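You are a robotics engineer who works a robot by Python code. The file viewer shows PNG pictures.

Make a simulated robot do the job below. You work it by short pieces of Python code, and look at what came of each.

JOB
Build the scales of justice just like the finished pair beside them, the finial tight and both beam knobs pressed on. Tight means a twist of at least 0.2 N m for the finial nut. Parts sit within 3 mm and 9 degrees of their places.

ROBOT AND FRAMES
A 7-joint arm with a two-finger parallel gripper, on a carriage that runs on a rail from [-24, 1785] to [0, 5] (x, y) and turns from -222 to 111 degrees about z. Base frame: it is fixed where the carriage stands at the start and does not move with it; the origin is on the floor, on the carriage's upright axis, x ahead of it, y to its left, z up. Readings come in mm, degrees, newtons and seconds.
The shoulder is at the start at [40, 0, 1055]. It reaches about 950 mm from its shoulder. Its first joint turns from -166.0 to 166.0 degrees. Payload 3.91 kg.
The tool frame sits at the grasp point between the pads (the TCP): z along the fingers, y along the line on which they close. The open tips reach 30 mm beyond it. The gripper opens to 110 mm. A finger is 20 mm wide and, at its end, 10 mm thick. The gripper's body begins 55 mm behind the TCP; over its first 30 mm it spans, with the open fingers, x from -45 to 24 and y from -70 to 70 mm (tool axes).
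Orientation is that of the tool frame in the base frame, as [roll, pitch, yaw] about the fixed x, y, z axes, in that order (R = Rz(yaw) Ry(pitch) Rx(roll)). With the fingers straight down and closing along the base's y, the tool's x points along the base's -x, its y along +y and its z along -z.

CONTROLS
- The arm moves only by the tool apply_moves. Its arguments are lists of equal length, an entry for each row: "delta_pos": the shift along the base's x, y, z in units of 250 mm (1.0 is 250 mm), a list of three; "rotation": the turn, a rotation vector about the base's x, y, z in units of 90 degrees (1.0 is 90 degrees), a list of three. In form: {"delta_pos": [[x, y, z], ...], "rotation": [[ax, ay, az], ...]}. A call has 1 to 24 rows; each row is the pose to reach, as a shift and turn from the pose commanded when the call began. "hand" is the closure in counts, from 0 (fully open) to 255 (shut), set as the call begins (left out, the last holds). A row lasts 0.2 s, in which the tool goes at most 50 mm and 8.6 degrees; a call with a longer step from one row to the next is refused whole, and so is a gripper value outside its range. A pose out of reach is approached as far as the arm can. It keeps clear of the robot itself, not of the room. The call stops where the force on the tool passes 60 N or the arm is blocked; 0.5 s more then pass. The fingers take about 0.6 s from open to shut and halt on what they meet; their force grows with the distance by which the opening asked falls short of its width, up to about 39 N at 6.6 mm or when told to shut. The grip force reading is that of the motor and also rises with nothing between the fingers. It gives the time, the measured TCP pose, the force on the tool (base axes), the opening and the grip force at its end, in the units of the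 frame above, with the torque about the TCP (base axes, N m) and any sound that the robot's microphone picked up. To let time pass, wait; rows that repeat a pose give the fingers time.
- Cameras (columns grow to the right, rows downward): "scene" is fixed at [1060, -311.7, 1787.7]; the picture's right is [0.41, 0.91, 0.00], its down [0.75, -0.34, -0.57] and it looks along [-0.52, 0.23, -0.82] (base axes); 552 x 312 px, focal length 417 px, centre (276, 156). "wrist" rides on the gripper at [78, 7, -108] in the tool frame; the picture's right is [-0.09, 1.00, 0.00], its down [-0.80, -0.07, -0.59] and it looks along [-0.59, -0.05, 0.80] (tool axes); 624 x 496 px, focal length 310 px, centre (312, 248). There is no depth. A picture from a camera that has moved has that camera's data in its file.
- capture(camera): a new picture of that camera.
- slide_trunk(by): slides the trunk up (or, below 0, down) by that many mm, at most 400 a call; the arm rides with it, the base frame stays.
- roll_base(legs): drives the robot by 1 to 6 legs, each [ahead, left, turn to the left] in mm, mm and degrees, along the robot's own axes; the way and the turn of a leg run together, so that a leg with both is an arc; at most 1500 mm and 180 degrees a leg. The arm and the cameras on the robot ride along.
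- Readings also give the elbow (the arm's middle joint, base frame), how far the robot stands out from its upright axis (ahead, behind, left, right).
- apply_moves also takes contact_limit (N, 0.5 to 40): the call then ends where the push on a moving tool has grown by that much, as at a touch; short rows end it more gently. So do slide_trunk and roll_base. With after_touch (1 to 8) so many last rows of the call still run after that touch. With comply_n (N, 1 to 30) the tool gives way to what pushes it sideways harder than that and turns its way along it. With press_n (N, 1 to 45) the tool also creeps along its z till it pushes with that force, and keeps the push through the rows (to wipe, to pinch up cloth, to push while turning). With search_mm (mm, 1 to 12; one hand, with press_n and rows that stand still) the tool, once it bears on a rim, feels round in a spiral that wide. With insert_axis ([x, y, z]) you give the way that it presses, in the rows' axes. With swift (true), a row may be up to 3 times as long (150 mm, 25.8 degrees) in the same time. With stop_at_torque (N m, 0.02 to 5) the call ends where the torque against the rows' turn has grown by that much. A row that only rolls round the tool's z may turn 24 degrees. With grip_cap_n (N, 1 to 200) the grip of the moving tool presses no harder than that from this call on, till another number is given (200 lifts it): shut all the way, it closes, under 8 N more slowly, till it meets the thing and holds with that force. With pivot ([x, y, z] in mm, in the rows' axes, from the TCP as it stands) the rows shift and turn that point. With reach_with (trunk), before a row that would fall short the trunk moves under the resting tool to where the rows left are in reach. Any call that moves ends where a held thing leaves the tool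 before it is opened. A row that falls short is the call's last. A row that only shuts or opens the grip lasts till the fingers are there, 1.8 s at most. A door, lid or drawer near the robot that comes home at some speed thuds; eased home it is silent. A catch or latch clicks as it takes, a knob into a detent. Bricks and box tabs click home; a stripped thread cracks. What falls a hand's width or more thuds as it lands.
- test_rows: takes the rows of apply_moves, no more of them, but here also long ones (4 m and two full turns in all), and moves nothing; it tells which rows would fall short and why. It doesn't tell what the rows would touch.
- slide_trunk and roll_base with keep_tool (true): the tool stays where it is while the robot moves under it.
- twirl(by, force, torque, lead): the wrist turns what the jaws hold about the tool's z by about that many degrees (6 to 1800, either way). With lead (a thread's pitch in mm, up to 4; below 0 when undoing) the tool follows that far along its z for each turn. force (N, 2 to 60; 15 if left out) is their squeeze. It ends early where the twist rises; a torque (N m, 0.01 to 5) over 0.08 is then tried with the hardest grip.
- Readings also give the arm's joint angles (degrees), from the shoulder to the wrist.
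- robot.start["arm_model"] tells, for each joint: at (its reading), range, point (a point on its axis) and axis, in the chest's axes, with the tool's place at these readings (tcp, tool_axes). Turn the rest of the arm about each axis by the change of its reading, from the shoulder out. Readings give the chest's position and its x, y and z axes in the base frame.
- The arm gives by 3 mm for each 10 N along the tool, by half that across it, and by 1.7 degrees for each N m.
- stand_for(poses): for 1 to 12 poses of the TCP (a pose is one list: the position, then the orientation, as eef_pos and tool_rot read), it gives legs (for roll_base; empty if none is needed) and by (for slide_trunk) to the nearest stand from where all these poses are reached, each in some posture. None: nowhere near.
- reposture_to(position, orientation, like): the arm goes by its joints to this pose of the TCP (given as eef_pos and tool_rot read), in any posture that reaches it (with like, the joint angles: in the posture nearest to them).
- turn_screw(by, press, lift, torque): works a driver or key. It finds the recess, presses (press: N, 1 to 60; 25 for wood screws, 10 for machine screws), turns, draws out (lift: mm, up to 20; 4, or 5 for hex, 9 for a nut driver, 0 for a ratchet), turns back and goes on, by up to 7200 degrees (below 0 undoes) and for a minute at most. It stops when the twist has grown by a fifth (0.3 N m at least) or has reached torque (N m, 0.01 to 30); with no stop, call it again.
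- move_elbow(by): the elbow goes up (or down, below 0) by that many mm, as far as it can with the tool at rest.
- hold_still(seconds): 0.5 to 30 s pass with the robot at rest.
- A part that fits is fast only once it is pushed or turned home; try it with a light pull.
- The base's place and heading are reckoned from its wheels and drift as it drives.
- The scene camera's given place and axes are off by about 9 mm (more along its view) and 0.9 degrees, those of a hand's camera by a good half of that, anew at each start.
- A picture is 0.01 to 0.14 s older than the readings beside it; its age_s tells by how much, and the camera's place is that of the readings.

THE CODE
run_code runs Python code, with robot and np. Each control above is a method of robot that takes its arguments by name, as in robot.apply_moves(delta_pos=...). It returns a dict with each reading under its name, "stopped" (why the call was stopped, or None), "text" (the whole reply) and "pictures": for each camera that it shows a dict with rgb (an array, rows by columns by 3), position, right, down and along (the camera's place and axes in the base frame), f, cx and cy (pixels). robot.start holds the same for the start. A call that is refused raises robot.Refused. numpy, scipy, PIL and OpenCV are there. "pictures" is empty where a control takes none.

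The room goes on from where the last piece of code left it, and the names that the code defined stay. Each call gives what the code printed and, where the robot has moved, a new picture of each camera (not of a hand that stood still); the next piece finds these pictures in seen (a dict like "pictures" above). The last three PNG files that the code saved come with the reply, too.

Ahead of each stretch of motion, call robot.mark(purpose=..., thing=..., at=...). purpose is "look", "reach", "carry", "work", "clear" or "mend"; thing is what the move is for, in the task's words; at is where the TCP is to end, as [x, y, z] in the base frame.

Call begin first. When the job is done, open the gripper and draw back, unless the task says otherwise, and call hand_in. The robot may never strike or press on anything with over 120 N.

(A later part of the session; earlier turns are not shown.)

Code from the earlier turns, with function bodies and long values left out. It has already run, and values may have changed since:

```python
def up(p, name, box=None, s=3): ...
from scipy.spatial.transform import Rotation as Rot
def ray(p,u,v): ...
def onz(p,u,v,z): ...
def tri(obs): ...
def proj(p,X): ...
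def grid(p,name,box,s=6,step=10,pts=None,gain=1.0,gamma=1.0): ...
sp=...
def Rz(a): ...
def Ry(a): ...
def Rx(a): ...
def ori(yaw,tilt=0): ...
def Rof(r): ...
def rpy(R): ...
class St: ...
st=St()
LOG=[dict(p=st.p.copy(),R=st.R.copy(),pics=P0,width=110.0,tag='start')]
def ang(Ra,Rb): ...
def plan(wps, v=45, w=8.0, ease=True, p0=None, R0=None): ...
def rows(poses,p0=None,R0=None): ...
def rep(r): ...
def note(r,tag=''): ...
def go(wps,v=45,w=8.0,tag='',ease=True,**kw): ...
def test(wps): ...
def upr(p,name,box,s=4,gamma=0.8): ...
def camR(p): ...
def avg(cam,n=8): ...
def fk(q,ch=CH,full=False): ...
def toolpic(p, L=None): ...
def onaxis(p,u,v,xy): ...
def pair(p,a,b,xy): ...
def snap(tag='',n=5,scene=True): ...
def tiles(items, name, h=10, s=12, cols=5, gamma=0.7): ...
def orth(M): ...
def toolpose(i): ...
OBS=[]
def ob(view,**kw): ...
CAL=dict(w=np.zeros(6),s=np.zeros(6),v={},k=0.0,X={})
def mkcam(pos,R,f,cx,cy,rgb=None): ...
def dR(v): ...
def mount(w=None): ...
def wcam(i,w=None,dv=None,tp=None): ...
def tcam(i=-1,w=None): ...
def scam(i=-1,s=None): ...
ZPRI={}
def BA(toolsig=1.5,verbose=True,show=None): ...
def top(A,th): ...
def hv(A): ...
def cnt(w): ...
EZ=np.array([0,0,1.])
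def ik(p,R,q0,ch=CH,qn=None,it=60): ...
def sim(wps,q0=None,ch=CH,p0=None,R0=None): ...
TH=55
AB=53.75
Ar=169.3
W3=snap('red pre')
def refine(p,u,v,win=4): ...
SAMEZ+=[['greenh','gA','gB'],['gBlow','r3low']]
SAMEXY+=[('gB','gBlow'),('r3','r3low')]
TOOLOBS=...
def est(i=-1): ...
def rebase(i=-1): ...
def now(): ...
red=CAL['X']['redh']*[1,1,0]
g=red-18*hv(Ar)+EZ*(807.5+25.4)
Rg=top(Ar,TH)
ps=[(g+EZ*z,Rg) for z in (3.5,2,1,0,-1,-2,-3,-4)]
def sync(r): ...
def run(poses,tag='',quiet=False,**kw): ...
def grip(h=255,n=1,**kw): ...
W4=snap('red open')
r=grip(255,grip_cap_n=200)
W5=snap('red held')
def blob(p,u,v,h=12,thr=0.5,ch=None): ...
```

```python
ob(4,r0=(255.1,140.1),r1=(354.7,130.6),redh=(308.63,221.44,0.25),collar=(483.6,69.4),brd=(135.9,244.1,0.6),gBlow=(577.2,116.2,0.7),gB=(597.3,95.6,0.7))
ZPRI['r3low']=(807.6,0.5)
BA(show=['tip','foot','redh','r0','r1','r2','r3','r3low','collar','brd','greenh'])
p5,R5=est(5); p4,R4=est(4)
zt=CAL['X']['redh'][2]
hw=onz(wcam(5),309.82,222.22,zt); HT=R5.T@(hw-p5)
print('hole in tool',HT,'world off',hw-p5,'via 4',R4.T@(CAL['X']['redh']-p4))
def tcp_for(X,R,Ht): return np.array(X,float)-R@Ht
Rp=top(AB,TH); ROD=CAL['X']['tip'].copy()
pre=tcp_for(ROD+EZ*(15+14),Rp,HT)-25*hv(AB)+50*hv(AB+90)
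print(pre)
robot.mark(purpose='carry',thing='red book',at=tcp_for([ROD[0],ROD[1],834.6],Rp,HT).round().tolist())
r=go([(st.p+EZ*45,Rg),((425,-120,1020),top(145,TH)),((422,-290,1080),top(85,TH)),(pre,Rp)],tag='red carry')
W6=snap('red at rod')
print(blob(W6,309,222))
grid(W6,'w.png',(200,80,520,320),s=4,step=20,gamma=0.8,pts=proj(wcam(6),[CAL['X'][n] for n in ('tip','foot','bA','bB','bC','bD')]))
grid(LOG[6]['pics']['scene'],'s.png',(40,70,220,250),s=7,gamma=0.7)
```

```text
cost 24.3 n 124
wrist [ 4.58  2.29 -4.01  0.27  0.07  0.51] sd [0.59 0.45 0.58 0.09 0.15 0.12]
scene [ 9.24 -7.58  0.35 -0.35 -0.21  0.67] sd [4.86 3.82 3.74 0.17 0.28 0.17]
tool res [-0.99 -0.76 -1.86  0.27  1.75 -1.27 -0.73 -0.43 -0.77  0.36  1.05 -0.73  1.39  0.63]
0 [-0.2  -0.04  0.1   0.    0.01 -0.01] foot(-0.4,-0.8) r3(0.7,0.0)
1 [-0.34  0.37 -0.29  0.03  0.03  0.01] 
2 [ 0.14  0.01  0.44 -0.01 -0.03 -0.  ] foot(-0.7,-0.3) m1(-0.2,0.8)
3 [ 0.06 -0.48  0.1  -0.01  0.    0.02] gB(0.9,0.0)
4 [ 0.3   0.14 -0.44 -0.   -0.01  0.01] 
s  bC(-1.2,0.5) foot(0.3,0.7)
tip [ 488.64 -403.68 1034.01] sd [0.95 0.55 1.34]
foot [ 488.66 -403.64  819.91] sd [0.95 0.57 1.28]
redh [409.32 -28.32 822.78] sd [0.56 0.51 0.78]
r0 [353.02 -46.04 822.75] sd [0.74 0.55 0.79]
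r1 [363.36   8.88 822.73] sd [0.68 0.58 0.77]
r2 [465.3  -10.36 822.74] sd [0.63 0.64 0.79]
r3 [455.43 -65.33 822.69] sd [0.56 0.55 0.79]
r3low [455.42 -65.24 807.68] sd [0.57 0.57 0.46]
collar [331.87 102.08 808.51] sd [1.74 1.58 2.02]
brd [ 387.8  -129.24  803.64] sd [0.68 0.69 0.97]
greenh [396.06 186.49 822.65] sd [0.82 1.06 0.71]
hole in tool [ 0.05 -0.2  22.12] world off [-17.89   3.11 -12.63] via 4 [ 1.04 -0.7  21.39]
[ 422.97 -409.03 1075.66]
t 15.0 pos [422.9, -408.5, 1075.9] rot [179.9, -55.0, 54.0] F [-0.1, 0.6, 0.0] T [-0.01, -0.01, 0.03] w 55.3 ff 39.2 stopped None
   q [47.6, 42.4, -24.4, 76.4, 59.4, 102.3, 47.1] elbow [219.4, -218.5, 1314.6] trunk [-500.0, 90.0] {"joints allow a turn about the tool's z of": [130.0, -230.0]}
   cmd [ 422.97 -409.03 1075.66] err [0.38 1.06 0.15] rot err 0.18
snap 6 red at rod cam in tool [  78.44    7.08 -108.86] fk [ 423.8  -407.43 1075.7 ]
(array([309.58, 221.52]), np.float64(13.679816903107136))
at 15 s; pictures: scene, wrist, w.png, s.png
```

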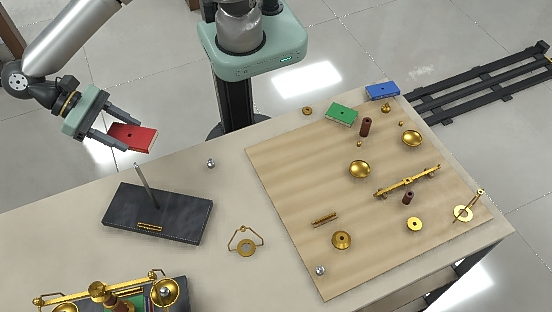

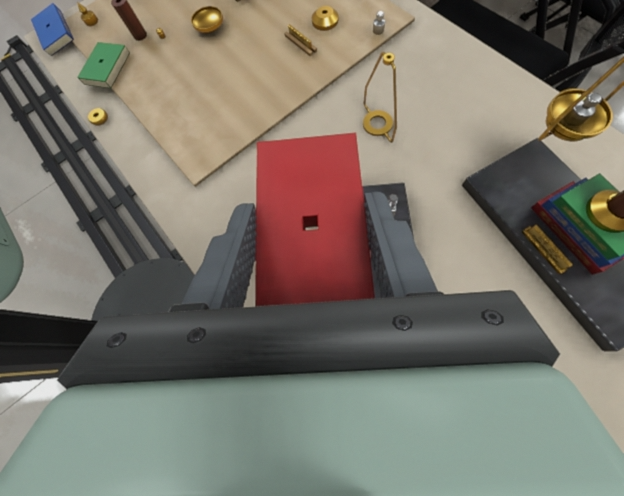

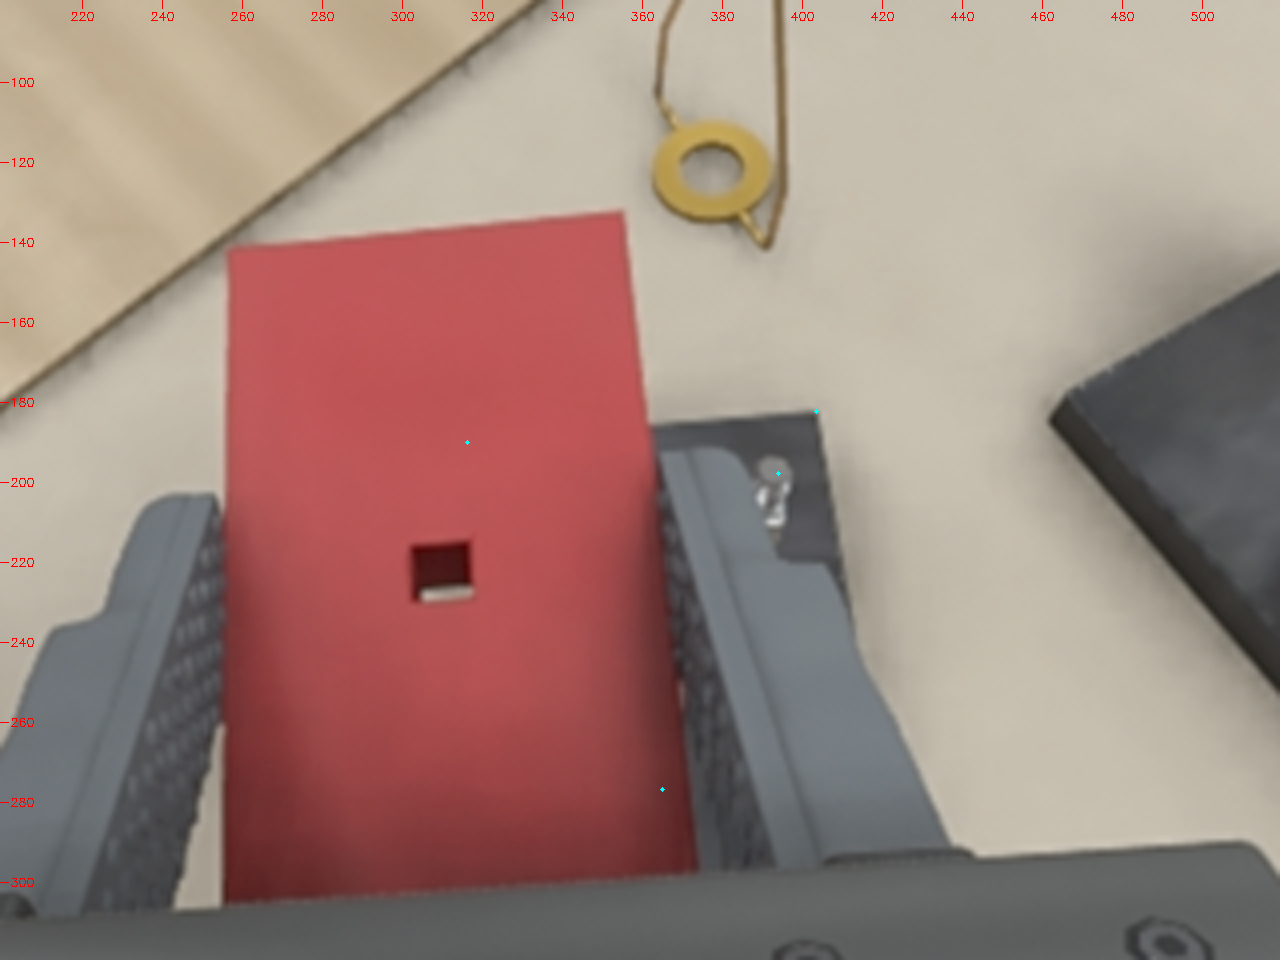

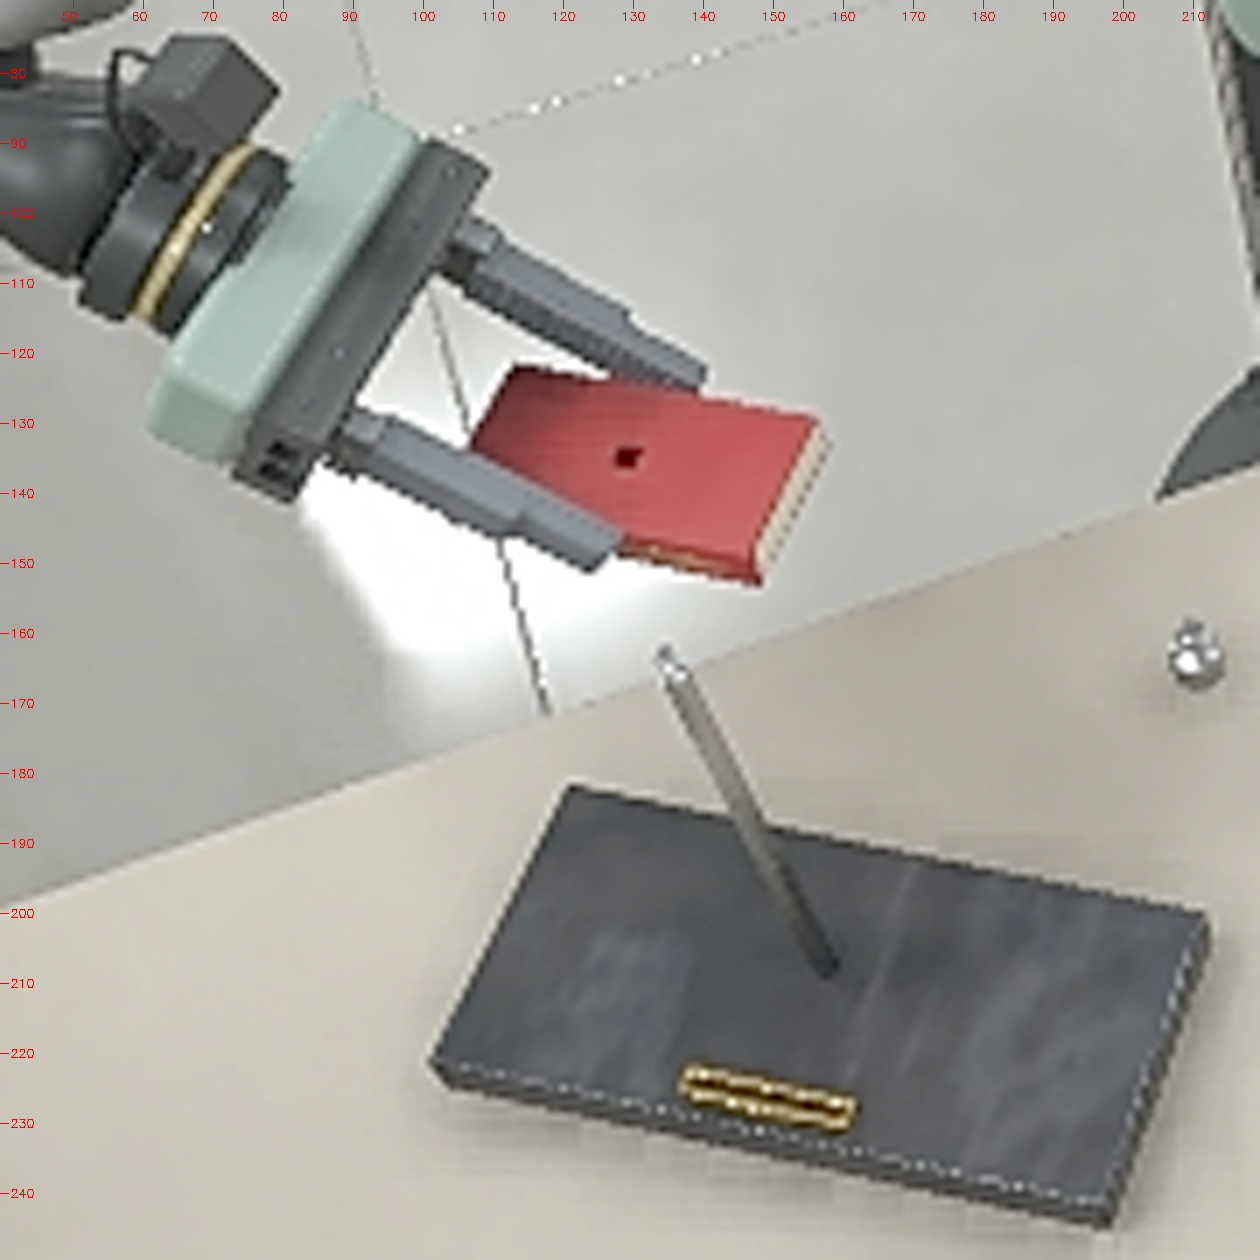

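```python
c6=wcam(6); X=CAL['X']
it=[(W6,*proj(c6,X[n]),n) for n in ('tip','bC','m1','m2','m0','brd','collar','greenh','gA','gB')]+[(W6,47,25.5,'blueh'),(W6,415,19,'brd2'),(W6,388.7,59,'eyeA'),(W6,377.5,122,'ringA'),(W6,310,222.3,'hole'),(W6,256.5,141.7,'r0'),(W6,355.7,132.2,'r1'),(W5,256.5,141.7,'r0'),(W5,355.7,132.2,'r1'),(W6,324,13,'footh')]
tiles(it,'a.png')
grid(W6,'w.png',(20,0,430,150),s=4,step=20,gamma=0.8)
```

```text
at 15 s; pictures: a.png, w.png
```

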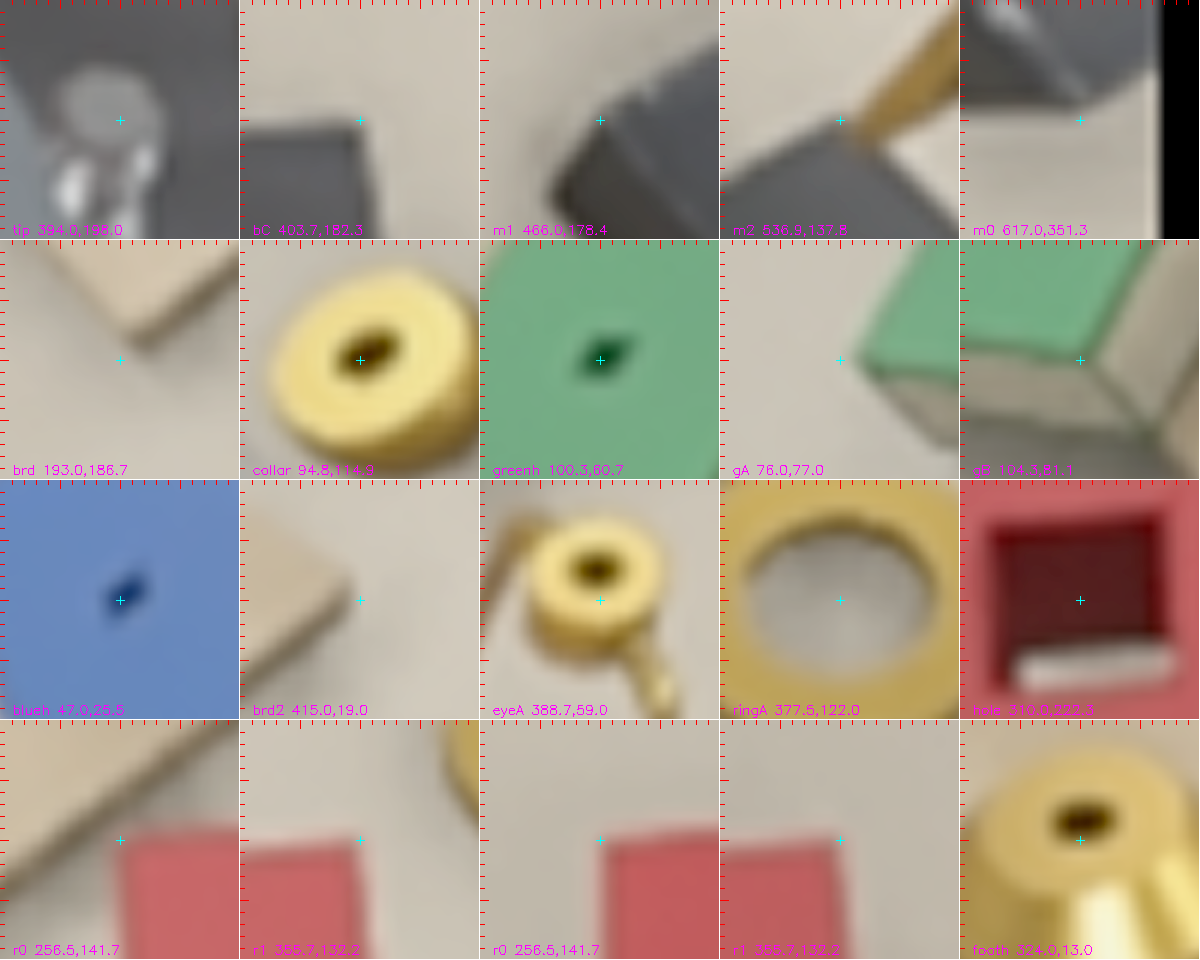

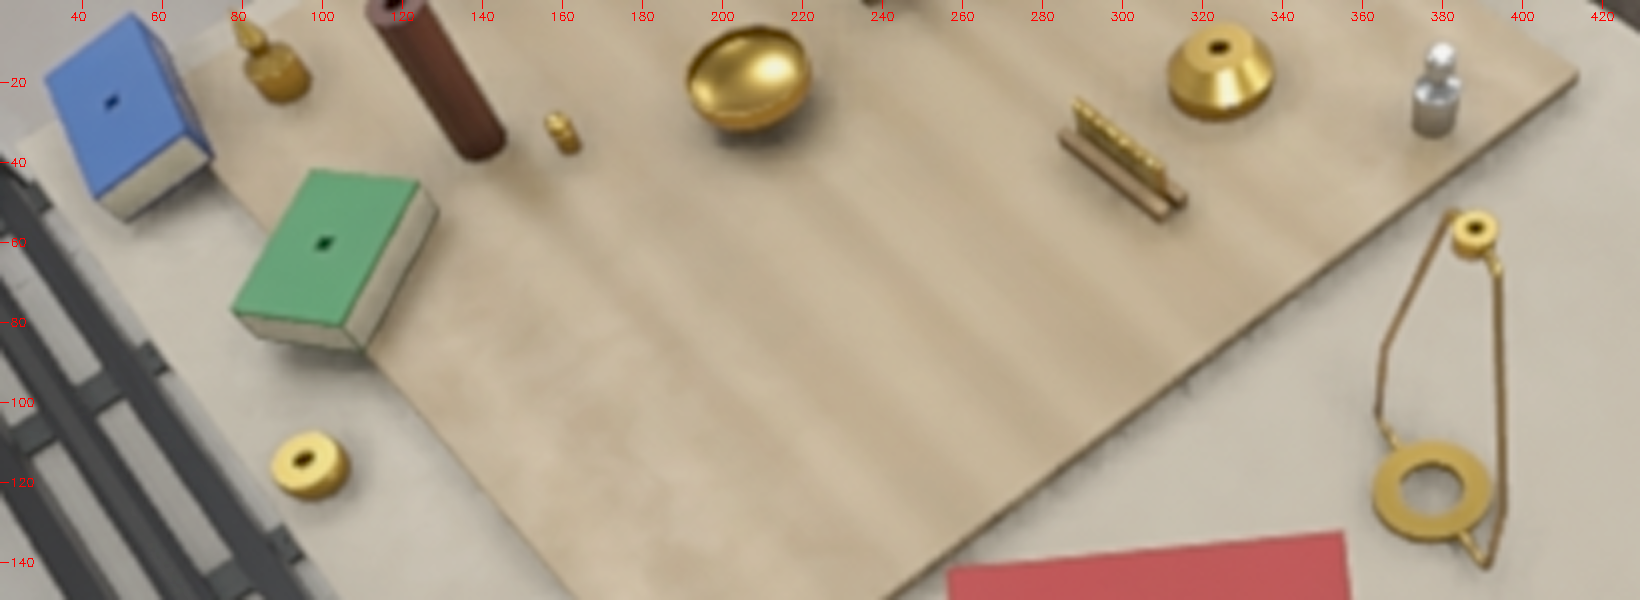

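```python
OBS[:]=[o for o in OBS if not(o[1]=='brd' and o[0] in (0,))]
ob(6,tip=(393.1,196.8,0.3),bC=(403.9,182.1),m1=(466.3,177.6,0.7),m2=(537.4,137.5,0.7),m0=(617.8,350.5,0.8),brd=(194.5,184.8,0.6),collar=(95.45,114.35,0.3),greenh=(100.7,60.55,0.3),gA=(77.2,77),gB=(105.3,80.7,0.6),blueh=(47.4,25,0.3),brd2=(414.3,17.3,0.6),eyeA=(388.5,56.5),ringA=(377.6,121.7),footh=(324.3,11.5,0.3))
ob(0,brd=(461.6,175.2,0.6))
ob('s',blueh=(382.15,88.15,0.25),brd2=(324.1,302,0.5),eyeA=(242.8,228.3,0.4),ringA=(246,247.2,0.4),footh=(341.3,237.7,0.3))
SAMEXY+=[('eyeA','ringA')]; SAMEZ+=[['brd','brd2','r3low']]
BA(show=['tip','foot','bA','bB','bC','bD','redh','r3low','collar','brd','brd2','greenh','blueh','eyeA','ringA','footh'])
p5,R5=est(5)
hw=onz(wcam(5),309.7,222.2,CAL['X']['redh'][2]); HT=R5.T@(hw-p5); print('HT',HT)
# hole from the book's known size: far corners and hole in the tool frame
tc=tcam(); up_t=R5.T@EZ
def onplane(c,u,v,P,n):
    o,d=ray(c,u,v); return o+d*((P-o)@n)/(d@n)
a=onplane(tc,256.2,141.3,HT,up_t); b=onplane(tc,355.4,131.8,HT,up_t); print(a,b,np.linalg.norm(a-b),np.linalg.norm((a+b)/2-HT))
print('rod in this view',onz(wcam(6),393.1,196.8,CAL['X']['tip'][2]))
```

```text
cost 35.1 n 159
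wrist [ 5.    2.54 -4.79  0.31  0.04  0.6 ] sd [0.39 0.34 0.47 0.06 0.06 0.07]
scene [ 5.54 -6.74  3.35 -0.42 -0.41  0.62] sd [3.72 3.14 2.82 0.14 0.21 0.13]
tool res [-1.55 -0.99 -2.31 -0.11  2.43 -1.35 -1.14 -0.63 -1.09 -0.01  1.55 -0.82  1.87  0.35]
0 [-0.06  0.12  0.09  0.01  0.   -0.01] foot(-0.2,-1.1) r3(0.8,0.1) brd(0.8,0.5)
1 [-0.17  0.3  -0.12  0.02  0.02  0.02] 
2 [ 0.08  0.19  0.34 -0.01 -0.01 -0.01] foot(-0.6,-0.5) m1(-0.1,0.8)
3 [-0.   -0.46  0.21 -0.    0.    0.02] gB(1.2,-0.1)
4 [ 0.35 -0.02 -0.17 -0.02 -0.    0.01] 
6 [-0.21 -0.13 -0.06 -0.01  0.   -0.  ] brd(-1.3,-0.3)
s  bC(-1.4,0.5)
tip [ 487.87 -403.53 1035.35] sd [0.69 0.41 1.07]
foot [ 487.91 -403.5   821.09] sd [0.69 0.44 1.04]
bA [ 368.76 -474.74  821.05] sd [1.04 0.95 1.03]
bB [ 520.36 -267.52  821.01] sd [0.67 0.62 1.02]
bC [ 618.12 -339.02  821.04] sd [0.84 0.63 1.04]
bD [ 465.41 -546.84  821.05] sd [0.75 0.75 1.04]
redh [409.77 -28.52 823.65] sd [0.44 0.44 0.69]
r3low [455.79 -65.42 807.3 ] sd [0.45 0.5  0.45]
collar [332.65 101.67 809.54] sd [0.8  0.84 0.91]
brd [ 389.31 -128.6   806.97] sd [0.51 0.57 0.52]
brd2 [ 867.94 -114.21  807.11] sd [1.18 1.28 0.52]
greenh [396.31 186.8  822.74] sd [0.67 0.95 0.67]
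blueh [358.58 351.79 821.82] sd [1.04 1.73 1.17]
eyeA [ 671.91 -231.35  917.69] sd [0.83 0.78 0.94]
ringA [ 671.91 -231.35  804.35] sd [0.83 0.79 1.29]
footh [751.02  -8.4  824.31] sd [0.82 1.15 0.98]
HT [ 0.47 -0.23 21.19]
[ 30.41 -28.04  64.1 ] [30.29 27.91 63.84] 55.951147001506634 52.181632569912715
rod in this view [ 487.88 -403.51 1035.35]
at 15 s; pictures: none, as the robot has not moved
```

```python
ROD=CAL['X']['tip'].copy(); X=CAL['X']
AB=np.degrees(np.arctan2(*(X['bB']-X['bA']+X['bC']-X['bD'])[1::-1])); print(AB)
Rp=top(AB,TH)
rebase()
over=tcp_for(ROD+EZ*(15+5),Rp,HT)
r=go([(over+EZ*7,Rp),(over,Rp)],v=25)
r=run([(over-EZ*z,Rp) for z in (3,5,7,9,11,13,15,17,19,22,26,30)],contact_limit=3)
W7=snap('red on')
tiles([(W7,310,222.3,'hole')],'a.png',h=30,s=10,cols=1)
```

```text
53.75170405960035
rebase by [-0.12  0.55  0.37] [-0.05  0.01  0.15]
t 16.2 pos [476.9, -418.8, 1068.1] rot [-180.0, -55.0, 53.6] F [-0.3, 0.7, -0.7] T [-0.01, -0.01, 0.01] w 55.3 ff 39.0 stopped None
   q [46.8, 48.2, -22.2, 66.1, 62.7, 101.5, 53.8] elbow [238.8, -235.2, 1281.3] trunk [-500.0, 90.0] {"joints allow a turn about the tool's z of": [120.0, -290.0]}
   cmd [ 477.63 -417.89 1067.13] err [-0.15 -0.68  1.38] rot err 0.15
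t 18.7 pos [478.3, -418.5, 1051.6] rot [-180.0, -55.0, 53.6] F [0.7, -0.8, -0.4] T [0.0, 0.03, 0.03] w 55.3 ff 38.9 stopped stopped in row 10: the force on the tool changed by as much as was asked; the commanded pose now lies on the row's line, as far along as the tool got
   q [46.8, 49.2, -21.9, 67.1, 62.6, 100.2, 52.2] elbow [241.8, -235.8, 1276.0] trunk [-500.0, 90.0] {"joints allow a turn about the tool's z of": [120.0, -280.0], 'stopped in row 10': "the force on the tool changed by as much as was asked; the commanded pose now lies on the row's line, as far along as the tool got"}
   cmd [ 478.49 -418.46 1051.43] err [0. 0. 0.] rot err 0.03
snap 7 red on cam in tool [  76.6     7.03 -108.89] fk [ 478.67 -418.41 1051.27]
at 19 s; pictures: scene, wrist, a.png
```

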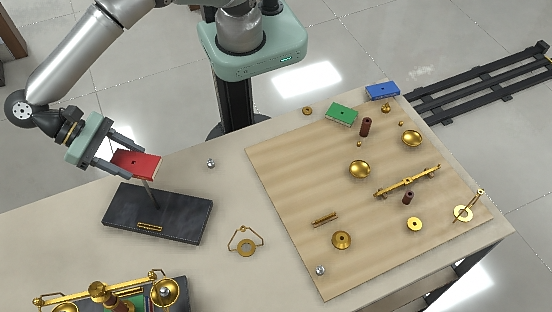

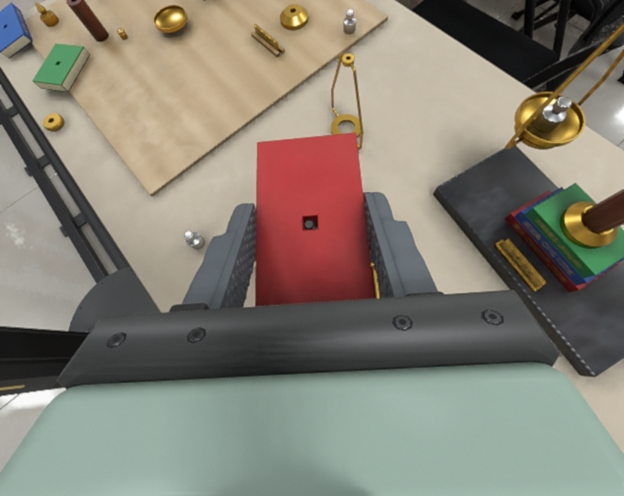

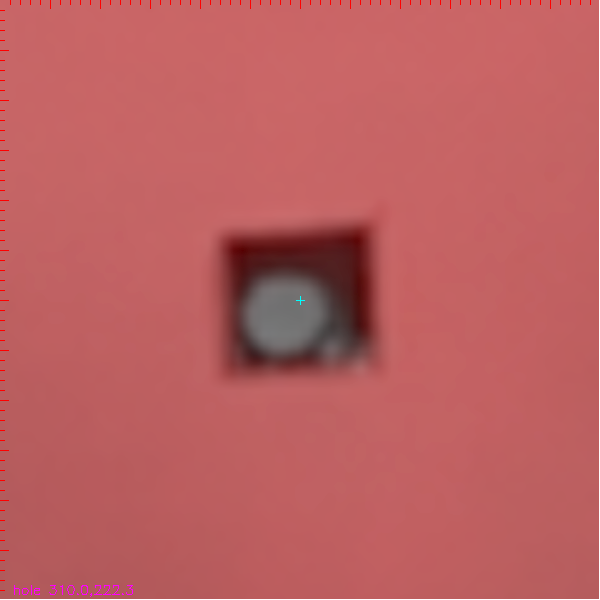

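```python
tiles([(W7,309.8,222.5,'hole'),(W7,308.4,223.8,'stud'),(W7,256.2,141.3,'r0'),(W7,355.4,131.8,'r1'),(W6,309.7,222.2,'hole6'),(W6,355.4,131.8,'r1 6')],'a.png',h=12,s=16,cols=3)
c7=wcam(7); p7,R7=est(7)
hw=p7+R7@HT; print('hole top world',hw)
s=onz(c7,308.4,223.8,ROD[2]); print('stud',s,'stud-hole fwd,left',(s-hw)@hv(AB),(s-hw)@hv(AB+90))
print(proj(tcam(),HT),proj(c7,ROD))
```

```text
hole top world [ 488.38 -404.63 1039.47]
stud [ 488.13 -403.28 1035.35] stud-hole fwd,left 0.9374228544922484 0.9987249919151856
[309.7 222.2] [308.33 224.44]
at 19 s; pictures: a.png
```

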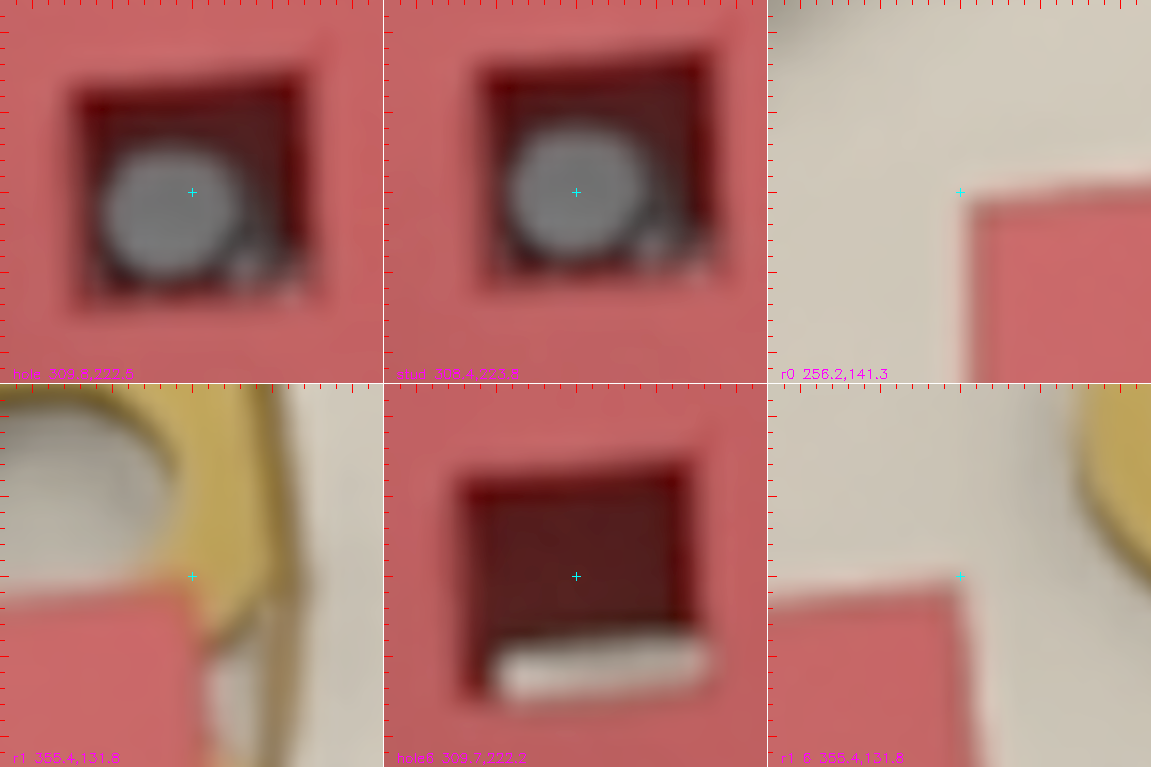

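```python
rebase()
d=np.r_[(s-hw)[:2],0]
p0=st.p+d
r=run([(p0+EZ*0.5,Rp)]+[(p0-EZ*z,Rp) for z in (0,1,2,4,7,11,16)],contact_limit=4)
W8=snap('red on2')
tiles([(W8,309.8,222.5,'hole'),(W8,355.4,131.8,'r1')],'a.png',h=25,s=10,cols=2)
p8,R8=est(8); print('hole',p8+R8@HT)
```

```text
rebase by [-0.39 -0.49 -0.18] [-0.03  0.01  0.01]
t 21.0 pos [477.4, -417.7, 1033.5] rot [180.0, -55.0, 53.9] F [0.5, -0.1, 0.5] T [-0.01, 0.03, -0.01] w 55.3 ff 39.4 stopped None
   q [46.9, 50.3, -21.5, 67.9, 62.3, 99.2, 50.4] elbow [245.1, -238.3, 1270.6] trunk [-500.0, 90.0] {"joints allow a turn about the tool's z of": [120.0, -230.0]}
   cmd [ 477.85 -417.6  1035.25] err [-0.06 -0.18 -1.6 ] rot err 0.15
snap 8 red on2 cam in tool [  77.9     6.69 -108.42] fk [ 478.19 -417.85 1033.8 ]
hole [ 487.63 -403.46 1021.85]
at 21 s; pictures: scene, wrist, a.png
```

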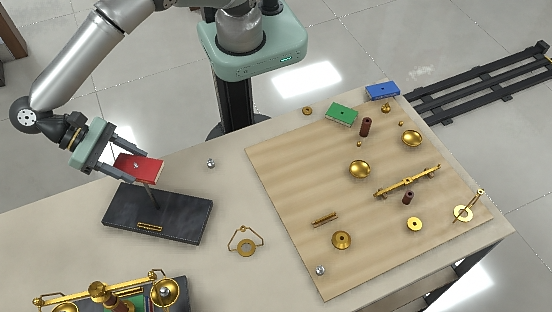

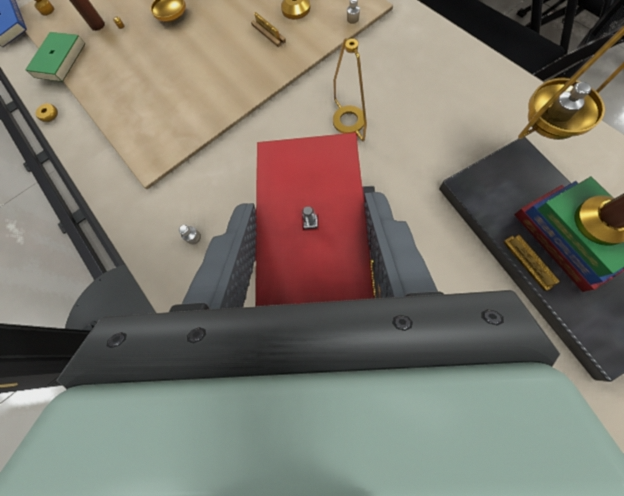

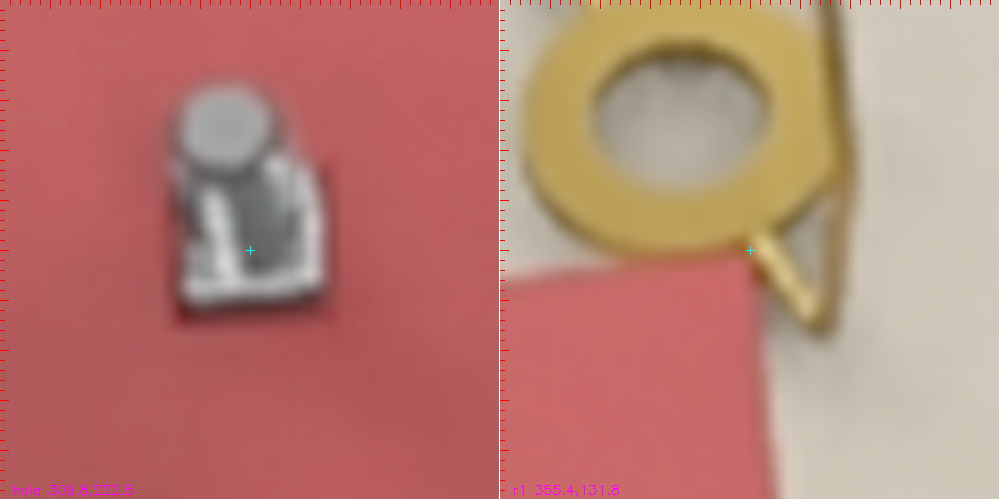

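```python
c2=wcam(2)
sl=np.array([onz(c2,u,v,828) for u,v in [(283.2,139),(287.5,131.3),(332.3,157.5),(328,165)]])
print('slot fwd/left',(sl-ROD)@hv(AB),(sl-ROD)@hv(AB+90))
zs=821+15+(p8[2]-(p8+R8@HT)[2]); print(zs)
p0=st.p.copy()
r=go([(np.r_[p0[:2],zs+8],Rp)],v=13)
r=run([(np.r_[p0[:2],zs+z],Rp) for z in (5,3,1.5,0,-1.5,-3,-4.5)],contact_limit=4)
W9=snap('red down')
```

```text
slot fwd/left [-32.23 -32.07  32.77  33.55] [-59.81 -48.8  -49.   -60.41]
847.7841236081057
t 24.5 pos [477.9, -416.7, 854.0] rot [179.9, -55.0, 53.9] F [0.2, -1.1, -0.1] T [-0.02, -0.01, 0.0] w 55.3 ff 39.2 stopped None
   q [47.9, 65.6, -19.3, 68.6, 65.0, 89.5, 38.0] elbow [274.6, -276.1, 1180.9] trunk [-500.0, 90.0] {"joints allow a turn about the tool's z of": [130.0, -270.0]}
   cmd [ 477.85 -417.6   855.78] err [ 0.04  0.73 -1.04] rot err 0.09
t 26.1 pos [478.6, -417.4, 848.0] rot [180.0, -55.1, 53.9] F [0.1, 0.4, 0.8] T [0.05, -0.01, 0.0] w 55.3 ff 38.7 stopped stopped in row 5: the force on the tool changed by as much as was asked; the commanded pose now lies on the row's line, as far along as the tool got
   q [48.2, 66.3, -19.1, 68.2, 65.0, 89.3, 37.8] elbow [272.9, -278.8, 1177.2] trunk [-501.0, 89.0] {"joints allow a turn about the tool's z of": [130.0, -270.0], 'stopped in row 5': "the force on the tool changed by as much as was asked; the commanded pose now lies on the row's line, as far along as the tool got"}
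   cmd [ 477.69 -417.85  848.67] err [0. 0. 0.] rot err 0.04
snap 9 red down cam in tool [  78.91    6.63 -110.42] fk [ 476.78 -418.31  849.34]
at 26 s; pictures: scene, wrist
```

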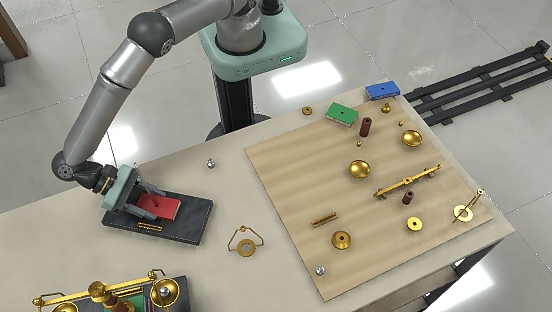

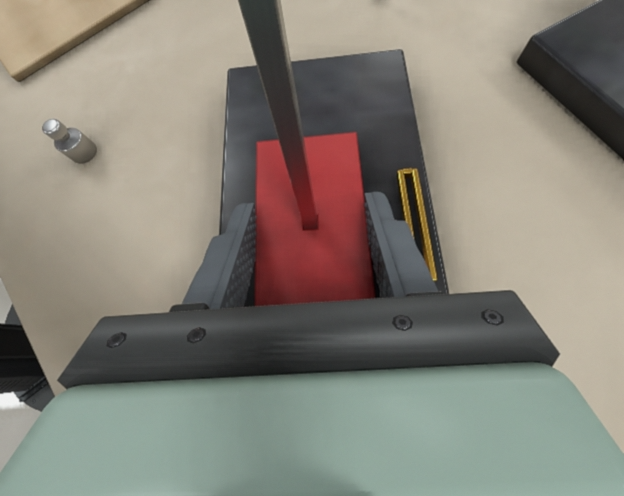

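```python
sc=scam(2); c6=wcam(6); c7=wcam(7)
U=np.array([onz(sc,u,v,822.6) for u,v in [(364.5,86.1),(392.4,80),(399.8,90.8),(371.6,97.1)]]); print(U)
U6=np.array([onz(c6,u,v,822.6) for u,v in [(30.8,19),(52.7,2.5),(66.5,32.5),(43,48.7)]]); print(U6)
print('blue az',np.degrees(np.arctan2(*(U[1]-U[0]+U[2]-U[3])[1::-1])),np.degrees(np.arctan2(*(U6[1]-U6[0]+U6[2]-U6[3])[1::-1])))
G=np.array([onz(sc,u,v,822.6) for u,v in [(333,101.3),(324.6,113.8),(349.8,124.4),(357.9,111.3)]]); print(G)
print('green az',np.degrees(np.arctan2(*(G[3]-G[0]+G[2]-G[1])[1::-1])),np.linalg.norm(G[3]-G[0]),np.linalg.norm(G[1]-G[0]))
print('finial tip',tri([(sc,387.3,102),(c6,79.3,4.5)]),'colL top',tri([(sc,366.9,120.2),(c6,117.5,0.5)]),'knobA',tri([(sc,358.8,142.5),(c6,158.5,30)]),'panA',tri([(sc,359.4,168.4),(c6,206.3,17)]))
print('plate',tri([(sc,334.3,212.5),(c6,289,24.5)]),tri([(sc,314.3,221.3),(c6,310,41)]),'wB',tri([(sc,320.7,267.3),(c6,380,12.5)]))
for k,(u,v,h) in sp.items(): print(k,onz(sc,u,v,807+h).round(0),end='; ')
print()
blue=CAL['X']['blueh']*[1,1,0]; Ab=np.degrees(np.arctan2(*(U[1]-U[0]+U[2]-U[3])[1::-1]))
gb=blue-18*hv(Ab)+EZ*834.5; Rb=top(Ab,TH)
wps=[(st.p-70*Rp[:,2],Rp),((390,-400,980),top(70,45)),((370,-100,1000),top(110,25)),((360,200,960),top(100,40)),(gb+EZ*70-25*hv(Ab),Rb),(gb,Rb),(gb+EZ*90,Rb),((380,0,1040),top(90,TH)),(pre,Rp)]
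sim(wps);test(wps)
```

```text
[[329.12 304.91 822.6 ]
 [341.86 400.01 822.6 ]
 [391.04 395.85 822.6 ]
 [378.36 301.37 822.6 ]]
[[340.16 392.12 822.6 ]
 [392.87 402.88 822.6 ]
 [378.58 302.06 822.6 ]
 [326.74 296.54 822.6 ]]
blue az 82.36271025329984 8.853252175287242
[[345.58 183.79 822.6 ]
 [379.65 137.19 822.6 ]
 [445.77 186.64 822.6 ]
 [411.36 233.8  822.6 ]]
green az 37.021270710877005 82.6283401356492 57.73284590288901
finial tip (array([428.58, 322.08, 839.84]), [1.7, 1.7]) colL top (array([481.81, 214.  , 869.62]), [0.2, 0.2]) knobA (array([512.43, 179.26, 820.18]), [0.3, 0.3]) panA (array([592.43, 134.19, 825.12]), [0.2, 0.2])
plate (array([684.81,   6.79, 828.41]), [0.1, 0.1]) (array([686.05, -50.4 , 828.99]), [0.7, 0.7]) wB (array([801.23, -92.29, 837.96]), [0.0, 0.0])
red [411. -29. 825.]; green [398. 185. 825.]; blue [362. 350. 825.]; collar [339.  98. 815.]; finial [431. 319. 819.]; colL [485. 213. 809.]; colS [726. 201. 809.]; knobA [512. 181. 813.]; knobB [496. 333. 813.]; panA [590. 137. 819.]; panB [559. 327. 819.]; beam [680. 229. 832.]; disc [788. 182. 817.]; foot [753.  -9. 815.]; wA [ 408. -234.  817.]; wB [800. -92. 817.]; plate [686. -22. 817.]; hangA [ 675. -232.  811.]; hangB [813. 318. 811.]; rod [ 491. -403.  822.]; modelbase [ 688. -388.  822.]; modelcol [ 729. -513.  877.]; 
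[ 444. -464.  889.] q [ 56.  65. -14.  62.  58.  93.  42.] err 0.0 elbow [ 234. -304. 1183.] wrist [ 345. -600. 1006.]
[ 390. -400.  980.] q [56. 45. -8. 79. 37. 91. 36.] err 0.0 elbow [ 203. -248. 1296.] wrist [ 340. -536. 1125.]
[ 370. -100. 1000.] q [ 31.  13.   4. 122.  18.  64.  33.] err 0.0 elbow [ 149.  -60. 1417.] wrist [ 400. -181. 1186.]
[360. 200. 960.] q [ -2.  16.  11. 135.  58.  45.  44.] err 0.0 elbow [ 180.   11. 1411.] wrist [ 383.   70. 1117.]
[353. 309. 904.] q [-19.  29.   7. 140. 117.  46.  10.] err 0.0 elbow [ 246.   78. 1368.] wrist [ 331.  143. 1022.]
[356. 334. 834.] q [-25.  43.   5. 135. 126.  51.   0.] err 0.0 elbow [ 297.  125. 1310.] wrist [334. 167. 952.]
[356. 334. 924.] q [-26.  27.   4. 138. 117.  45.  16.] err 0.0 elbow [ 223.   92. 1378.] wrist [ 334.  167. 1042.]
[ 380.    0. 1040.] q [ 16.  14. -11. 128.  50.  79.  33.] err 0.0 elbow [ 160.  -42. 1416.] wrist [ 380. -168. 1158.]
[ 423. -409. 1076.] q [59. 41. -6. 76. 51. 96. 52.] err 0.0 elbow [ 180. -237. 1320.] wrist [ 324. -544. 1193.]
every row is in reach
at 26 s; pictures: scene, wrist
```

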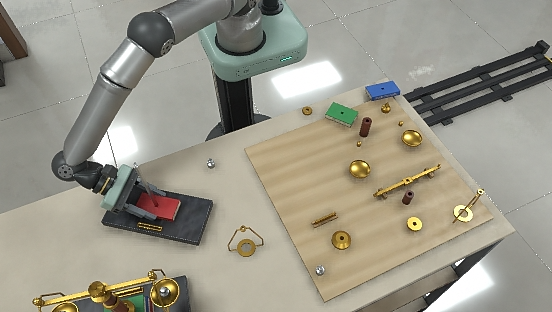

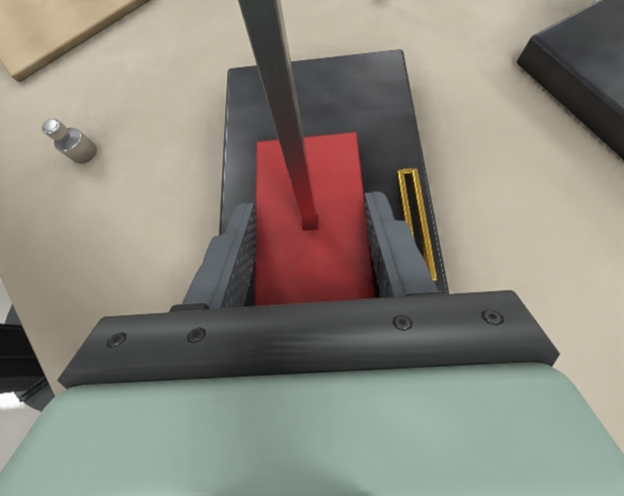

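```python
grid(W6,'w.png',(0,0,130,130),s=9,gamma=0.8)
grid(avg('scene',10),'s.png',(350,65,420,120),s=16,gamma=0.8)
for n,a,b in [('A',(364.5,86.1),(43,48.7)),('B',(392.4,80),(30.8,19)),('C',(399.8,90.8),(52.7,2.5)),('D',(371.6,97.1),(66.5,32.5))]:
    print(n,tri([(sc,*a),(c6,*b)]))
```

```text
cam pos spread [0. 0. 0.] [1060.  -311.7 1787.7]
A (array([325.26, 308.29, 816.87]), [0.4, 0.4])
B (array([339.01, 403.04, 818.  ]), [0.5, 0.5])
C (array([393.29, 393.28, 826.57]), [0.5, 0.5])
D (array([378.64, 301.11, 823.05]), [0.0, 0.0])
at 26 s; pictures: w.png, s.png
```

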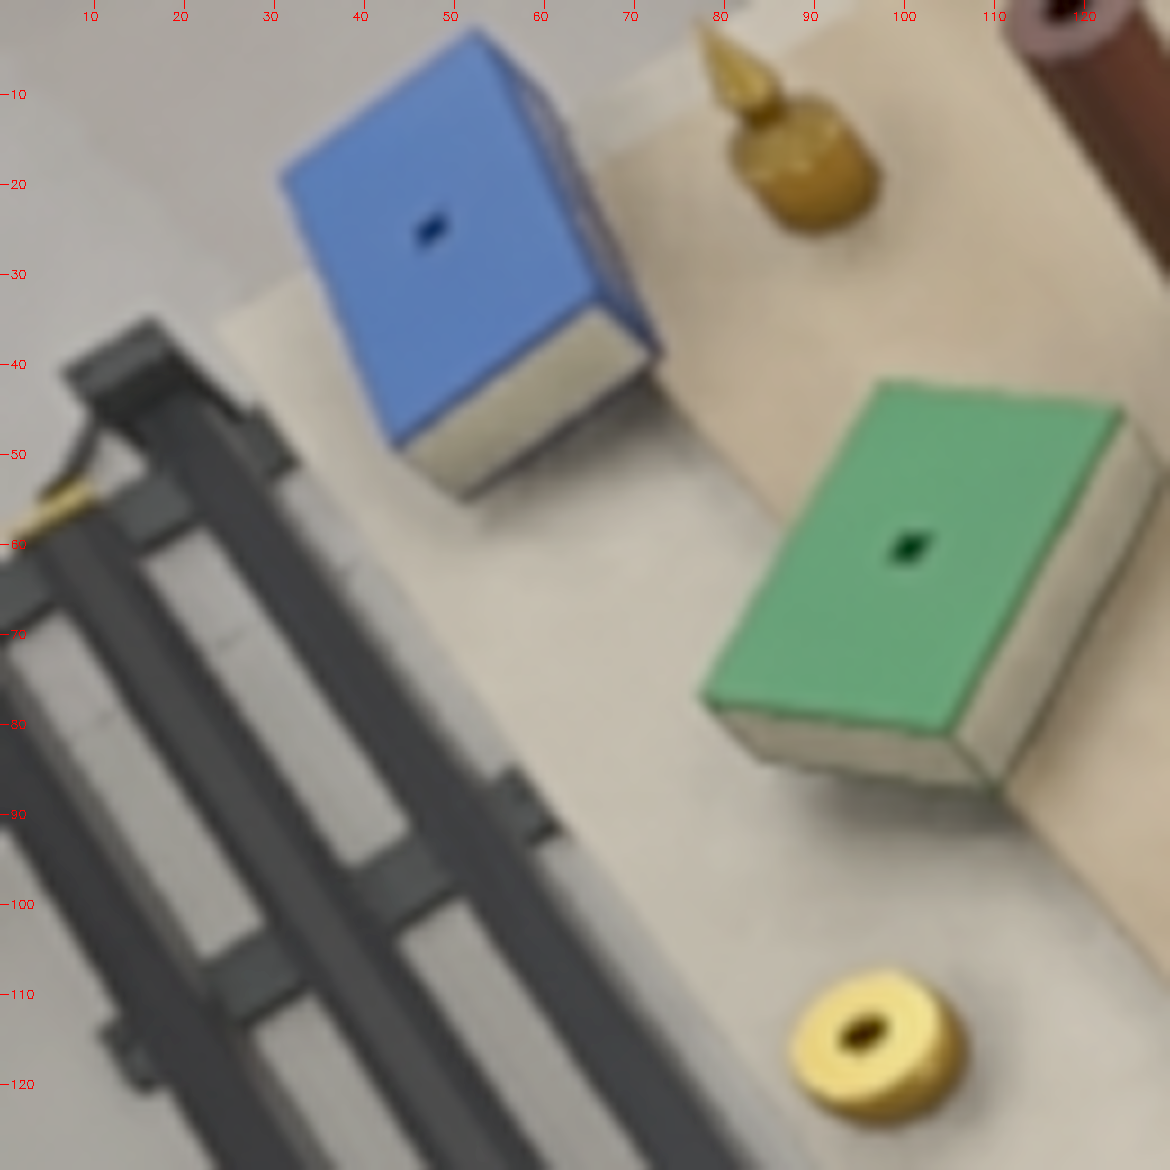

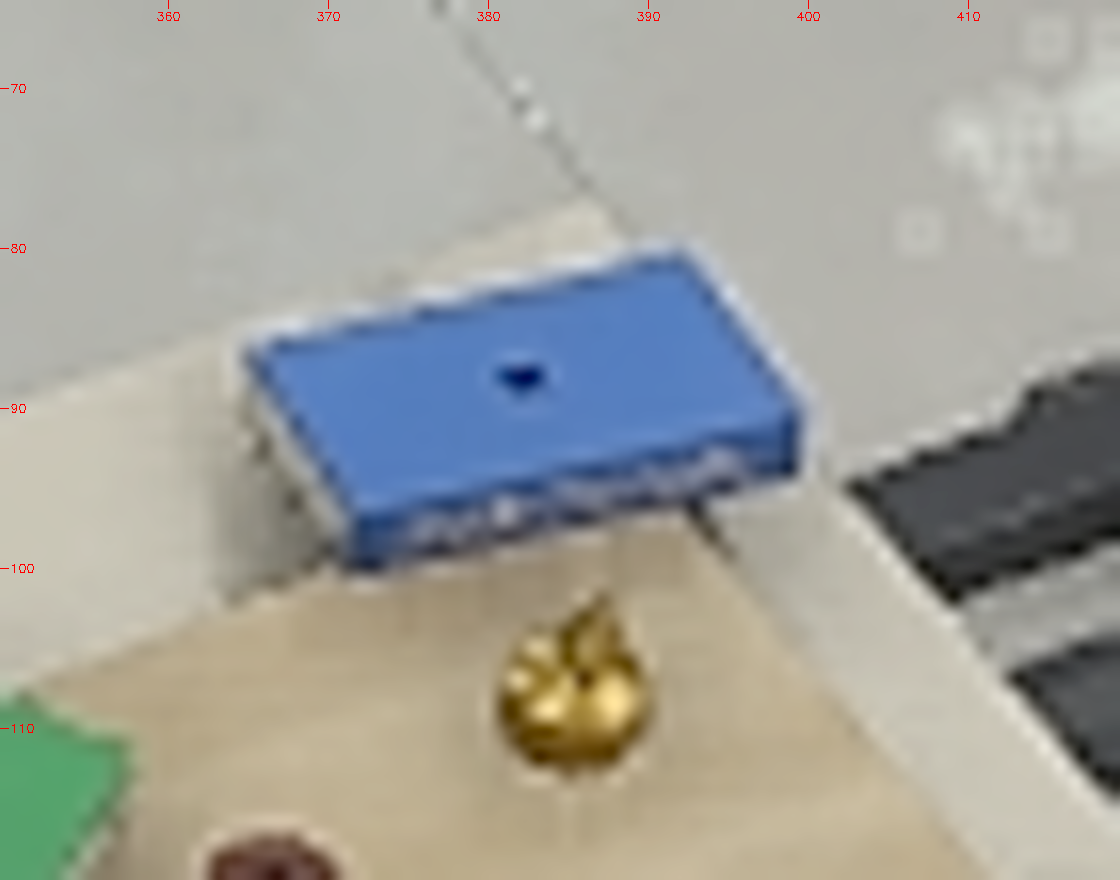

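```python
def frame(A,B,C,D):
    f=B-A+C-D; l=A-D+B-C; f/=np.linalg.norm(f); l/=np.linalg.norm(l)
    return orth(np.stack([f,l,np.cross(f,l)],1))
BL=np.array([tri([(sc,*a),(c6,*b)])[0] for a,b in [((364.5,86.1),(43,48.7)),((392.4,80),(30.8,19)),((399.8,90.8),(52.7,2.5)),((371.6,97.1),(66.5,32.5))]])
Fb=frame(*BL); print(rpy(Fb))
T0=top(0,TH); Rb=Fb@T0
gb=tcp_for(CAL['X']['blueh'],Rb,np.array([0.5,0,21.2]))
robot.mark(purpose='clear',thing='red book',at=(st.p-70*Rp[:,2]).round().tolist())
grip(cnt(72),quiet=True)
back=st.p-70*Rp[:,2]
r=go([(back,Rp)],v=35,quiet=True)
robot.mark(purpose='reach',thing='blue book',at=gb.round().tolist())
r=go([((385,-400,960),top(65,48)),((370,-100,1000),top(100,35)),((360,200,960),top(90,48)),(gb+EZ*65-25*Fb[:,0],Rb)])
W10=snap('blue pre')
grid(W10,'w.png',(180,80,560,320),s=4,step=20,gamma=0.8,pts=proj(wcam(10),np.vstack([BL,CAL['X']['blueh']])))
```

```text
[-7.72 -1.41 81.31]
t 32.3 pos [349.9, 310.9, 897.2] rot [165.8, -55.7, 92.9] F [0.8, 0.7, 1.0] T [0.01, 0.07, -0.02] w 72.1 ff 0.0 stopped None
   q [-20.2, 31.2, 8.5, 142.8, 129.8, 49.3, -7.1] elbow [254.5, 82.2, 1362.7] trunk [-501.0, 89.0] {"joints allow a turn about the tool's z of": [230.0, -230.0]}
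   cmd [350.53 309.59 897.41] err [-0.57  1.18 -0.89] rot err 0.25
snap 10 blue pre cam in tool [  76.1     6.99 -109.4 ] fk [350.01 310.64 895.85]
at 32 s; pictures: scene, wrist, w.png
```

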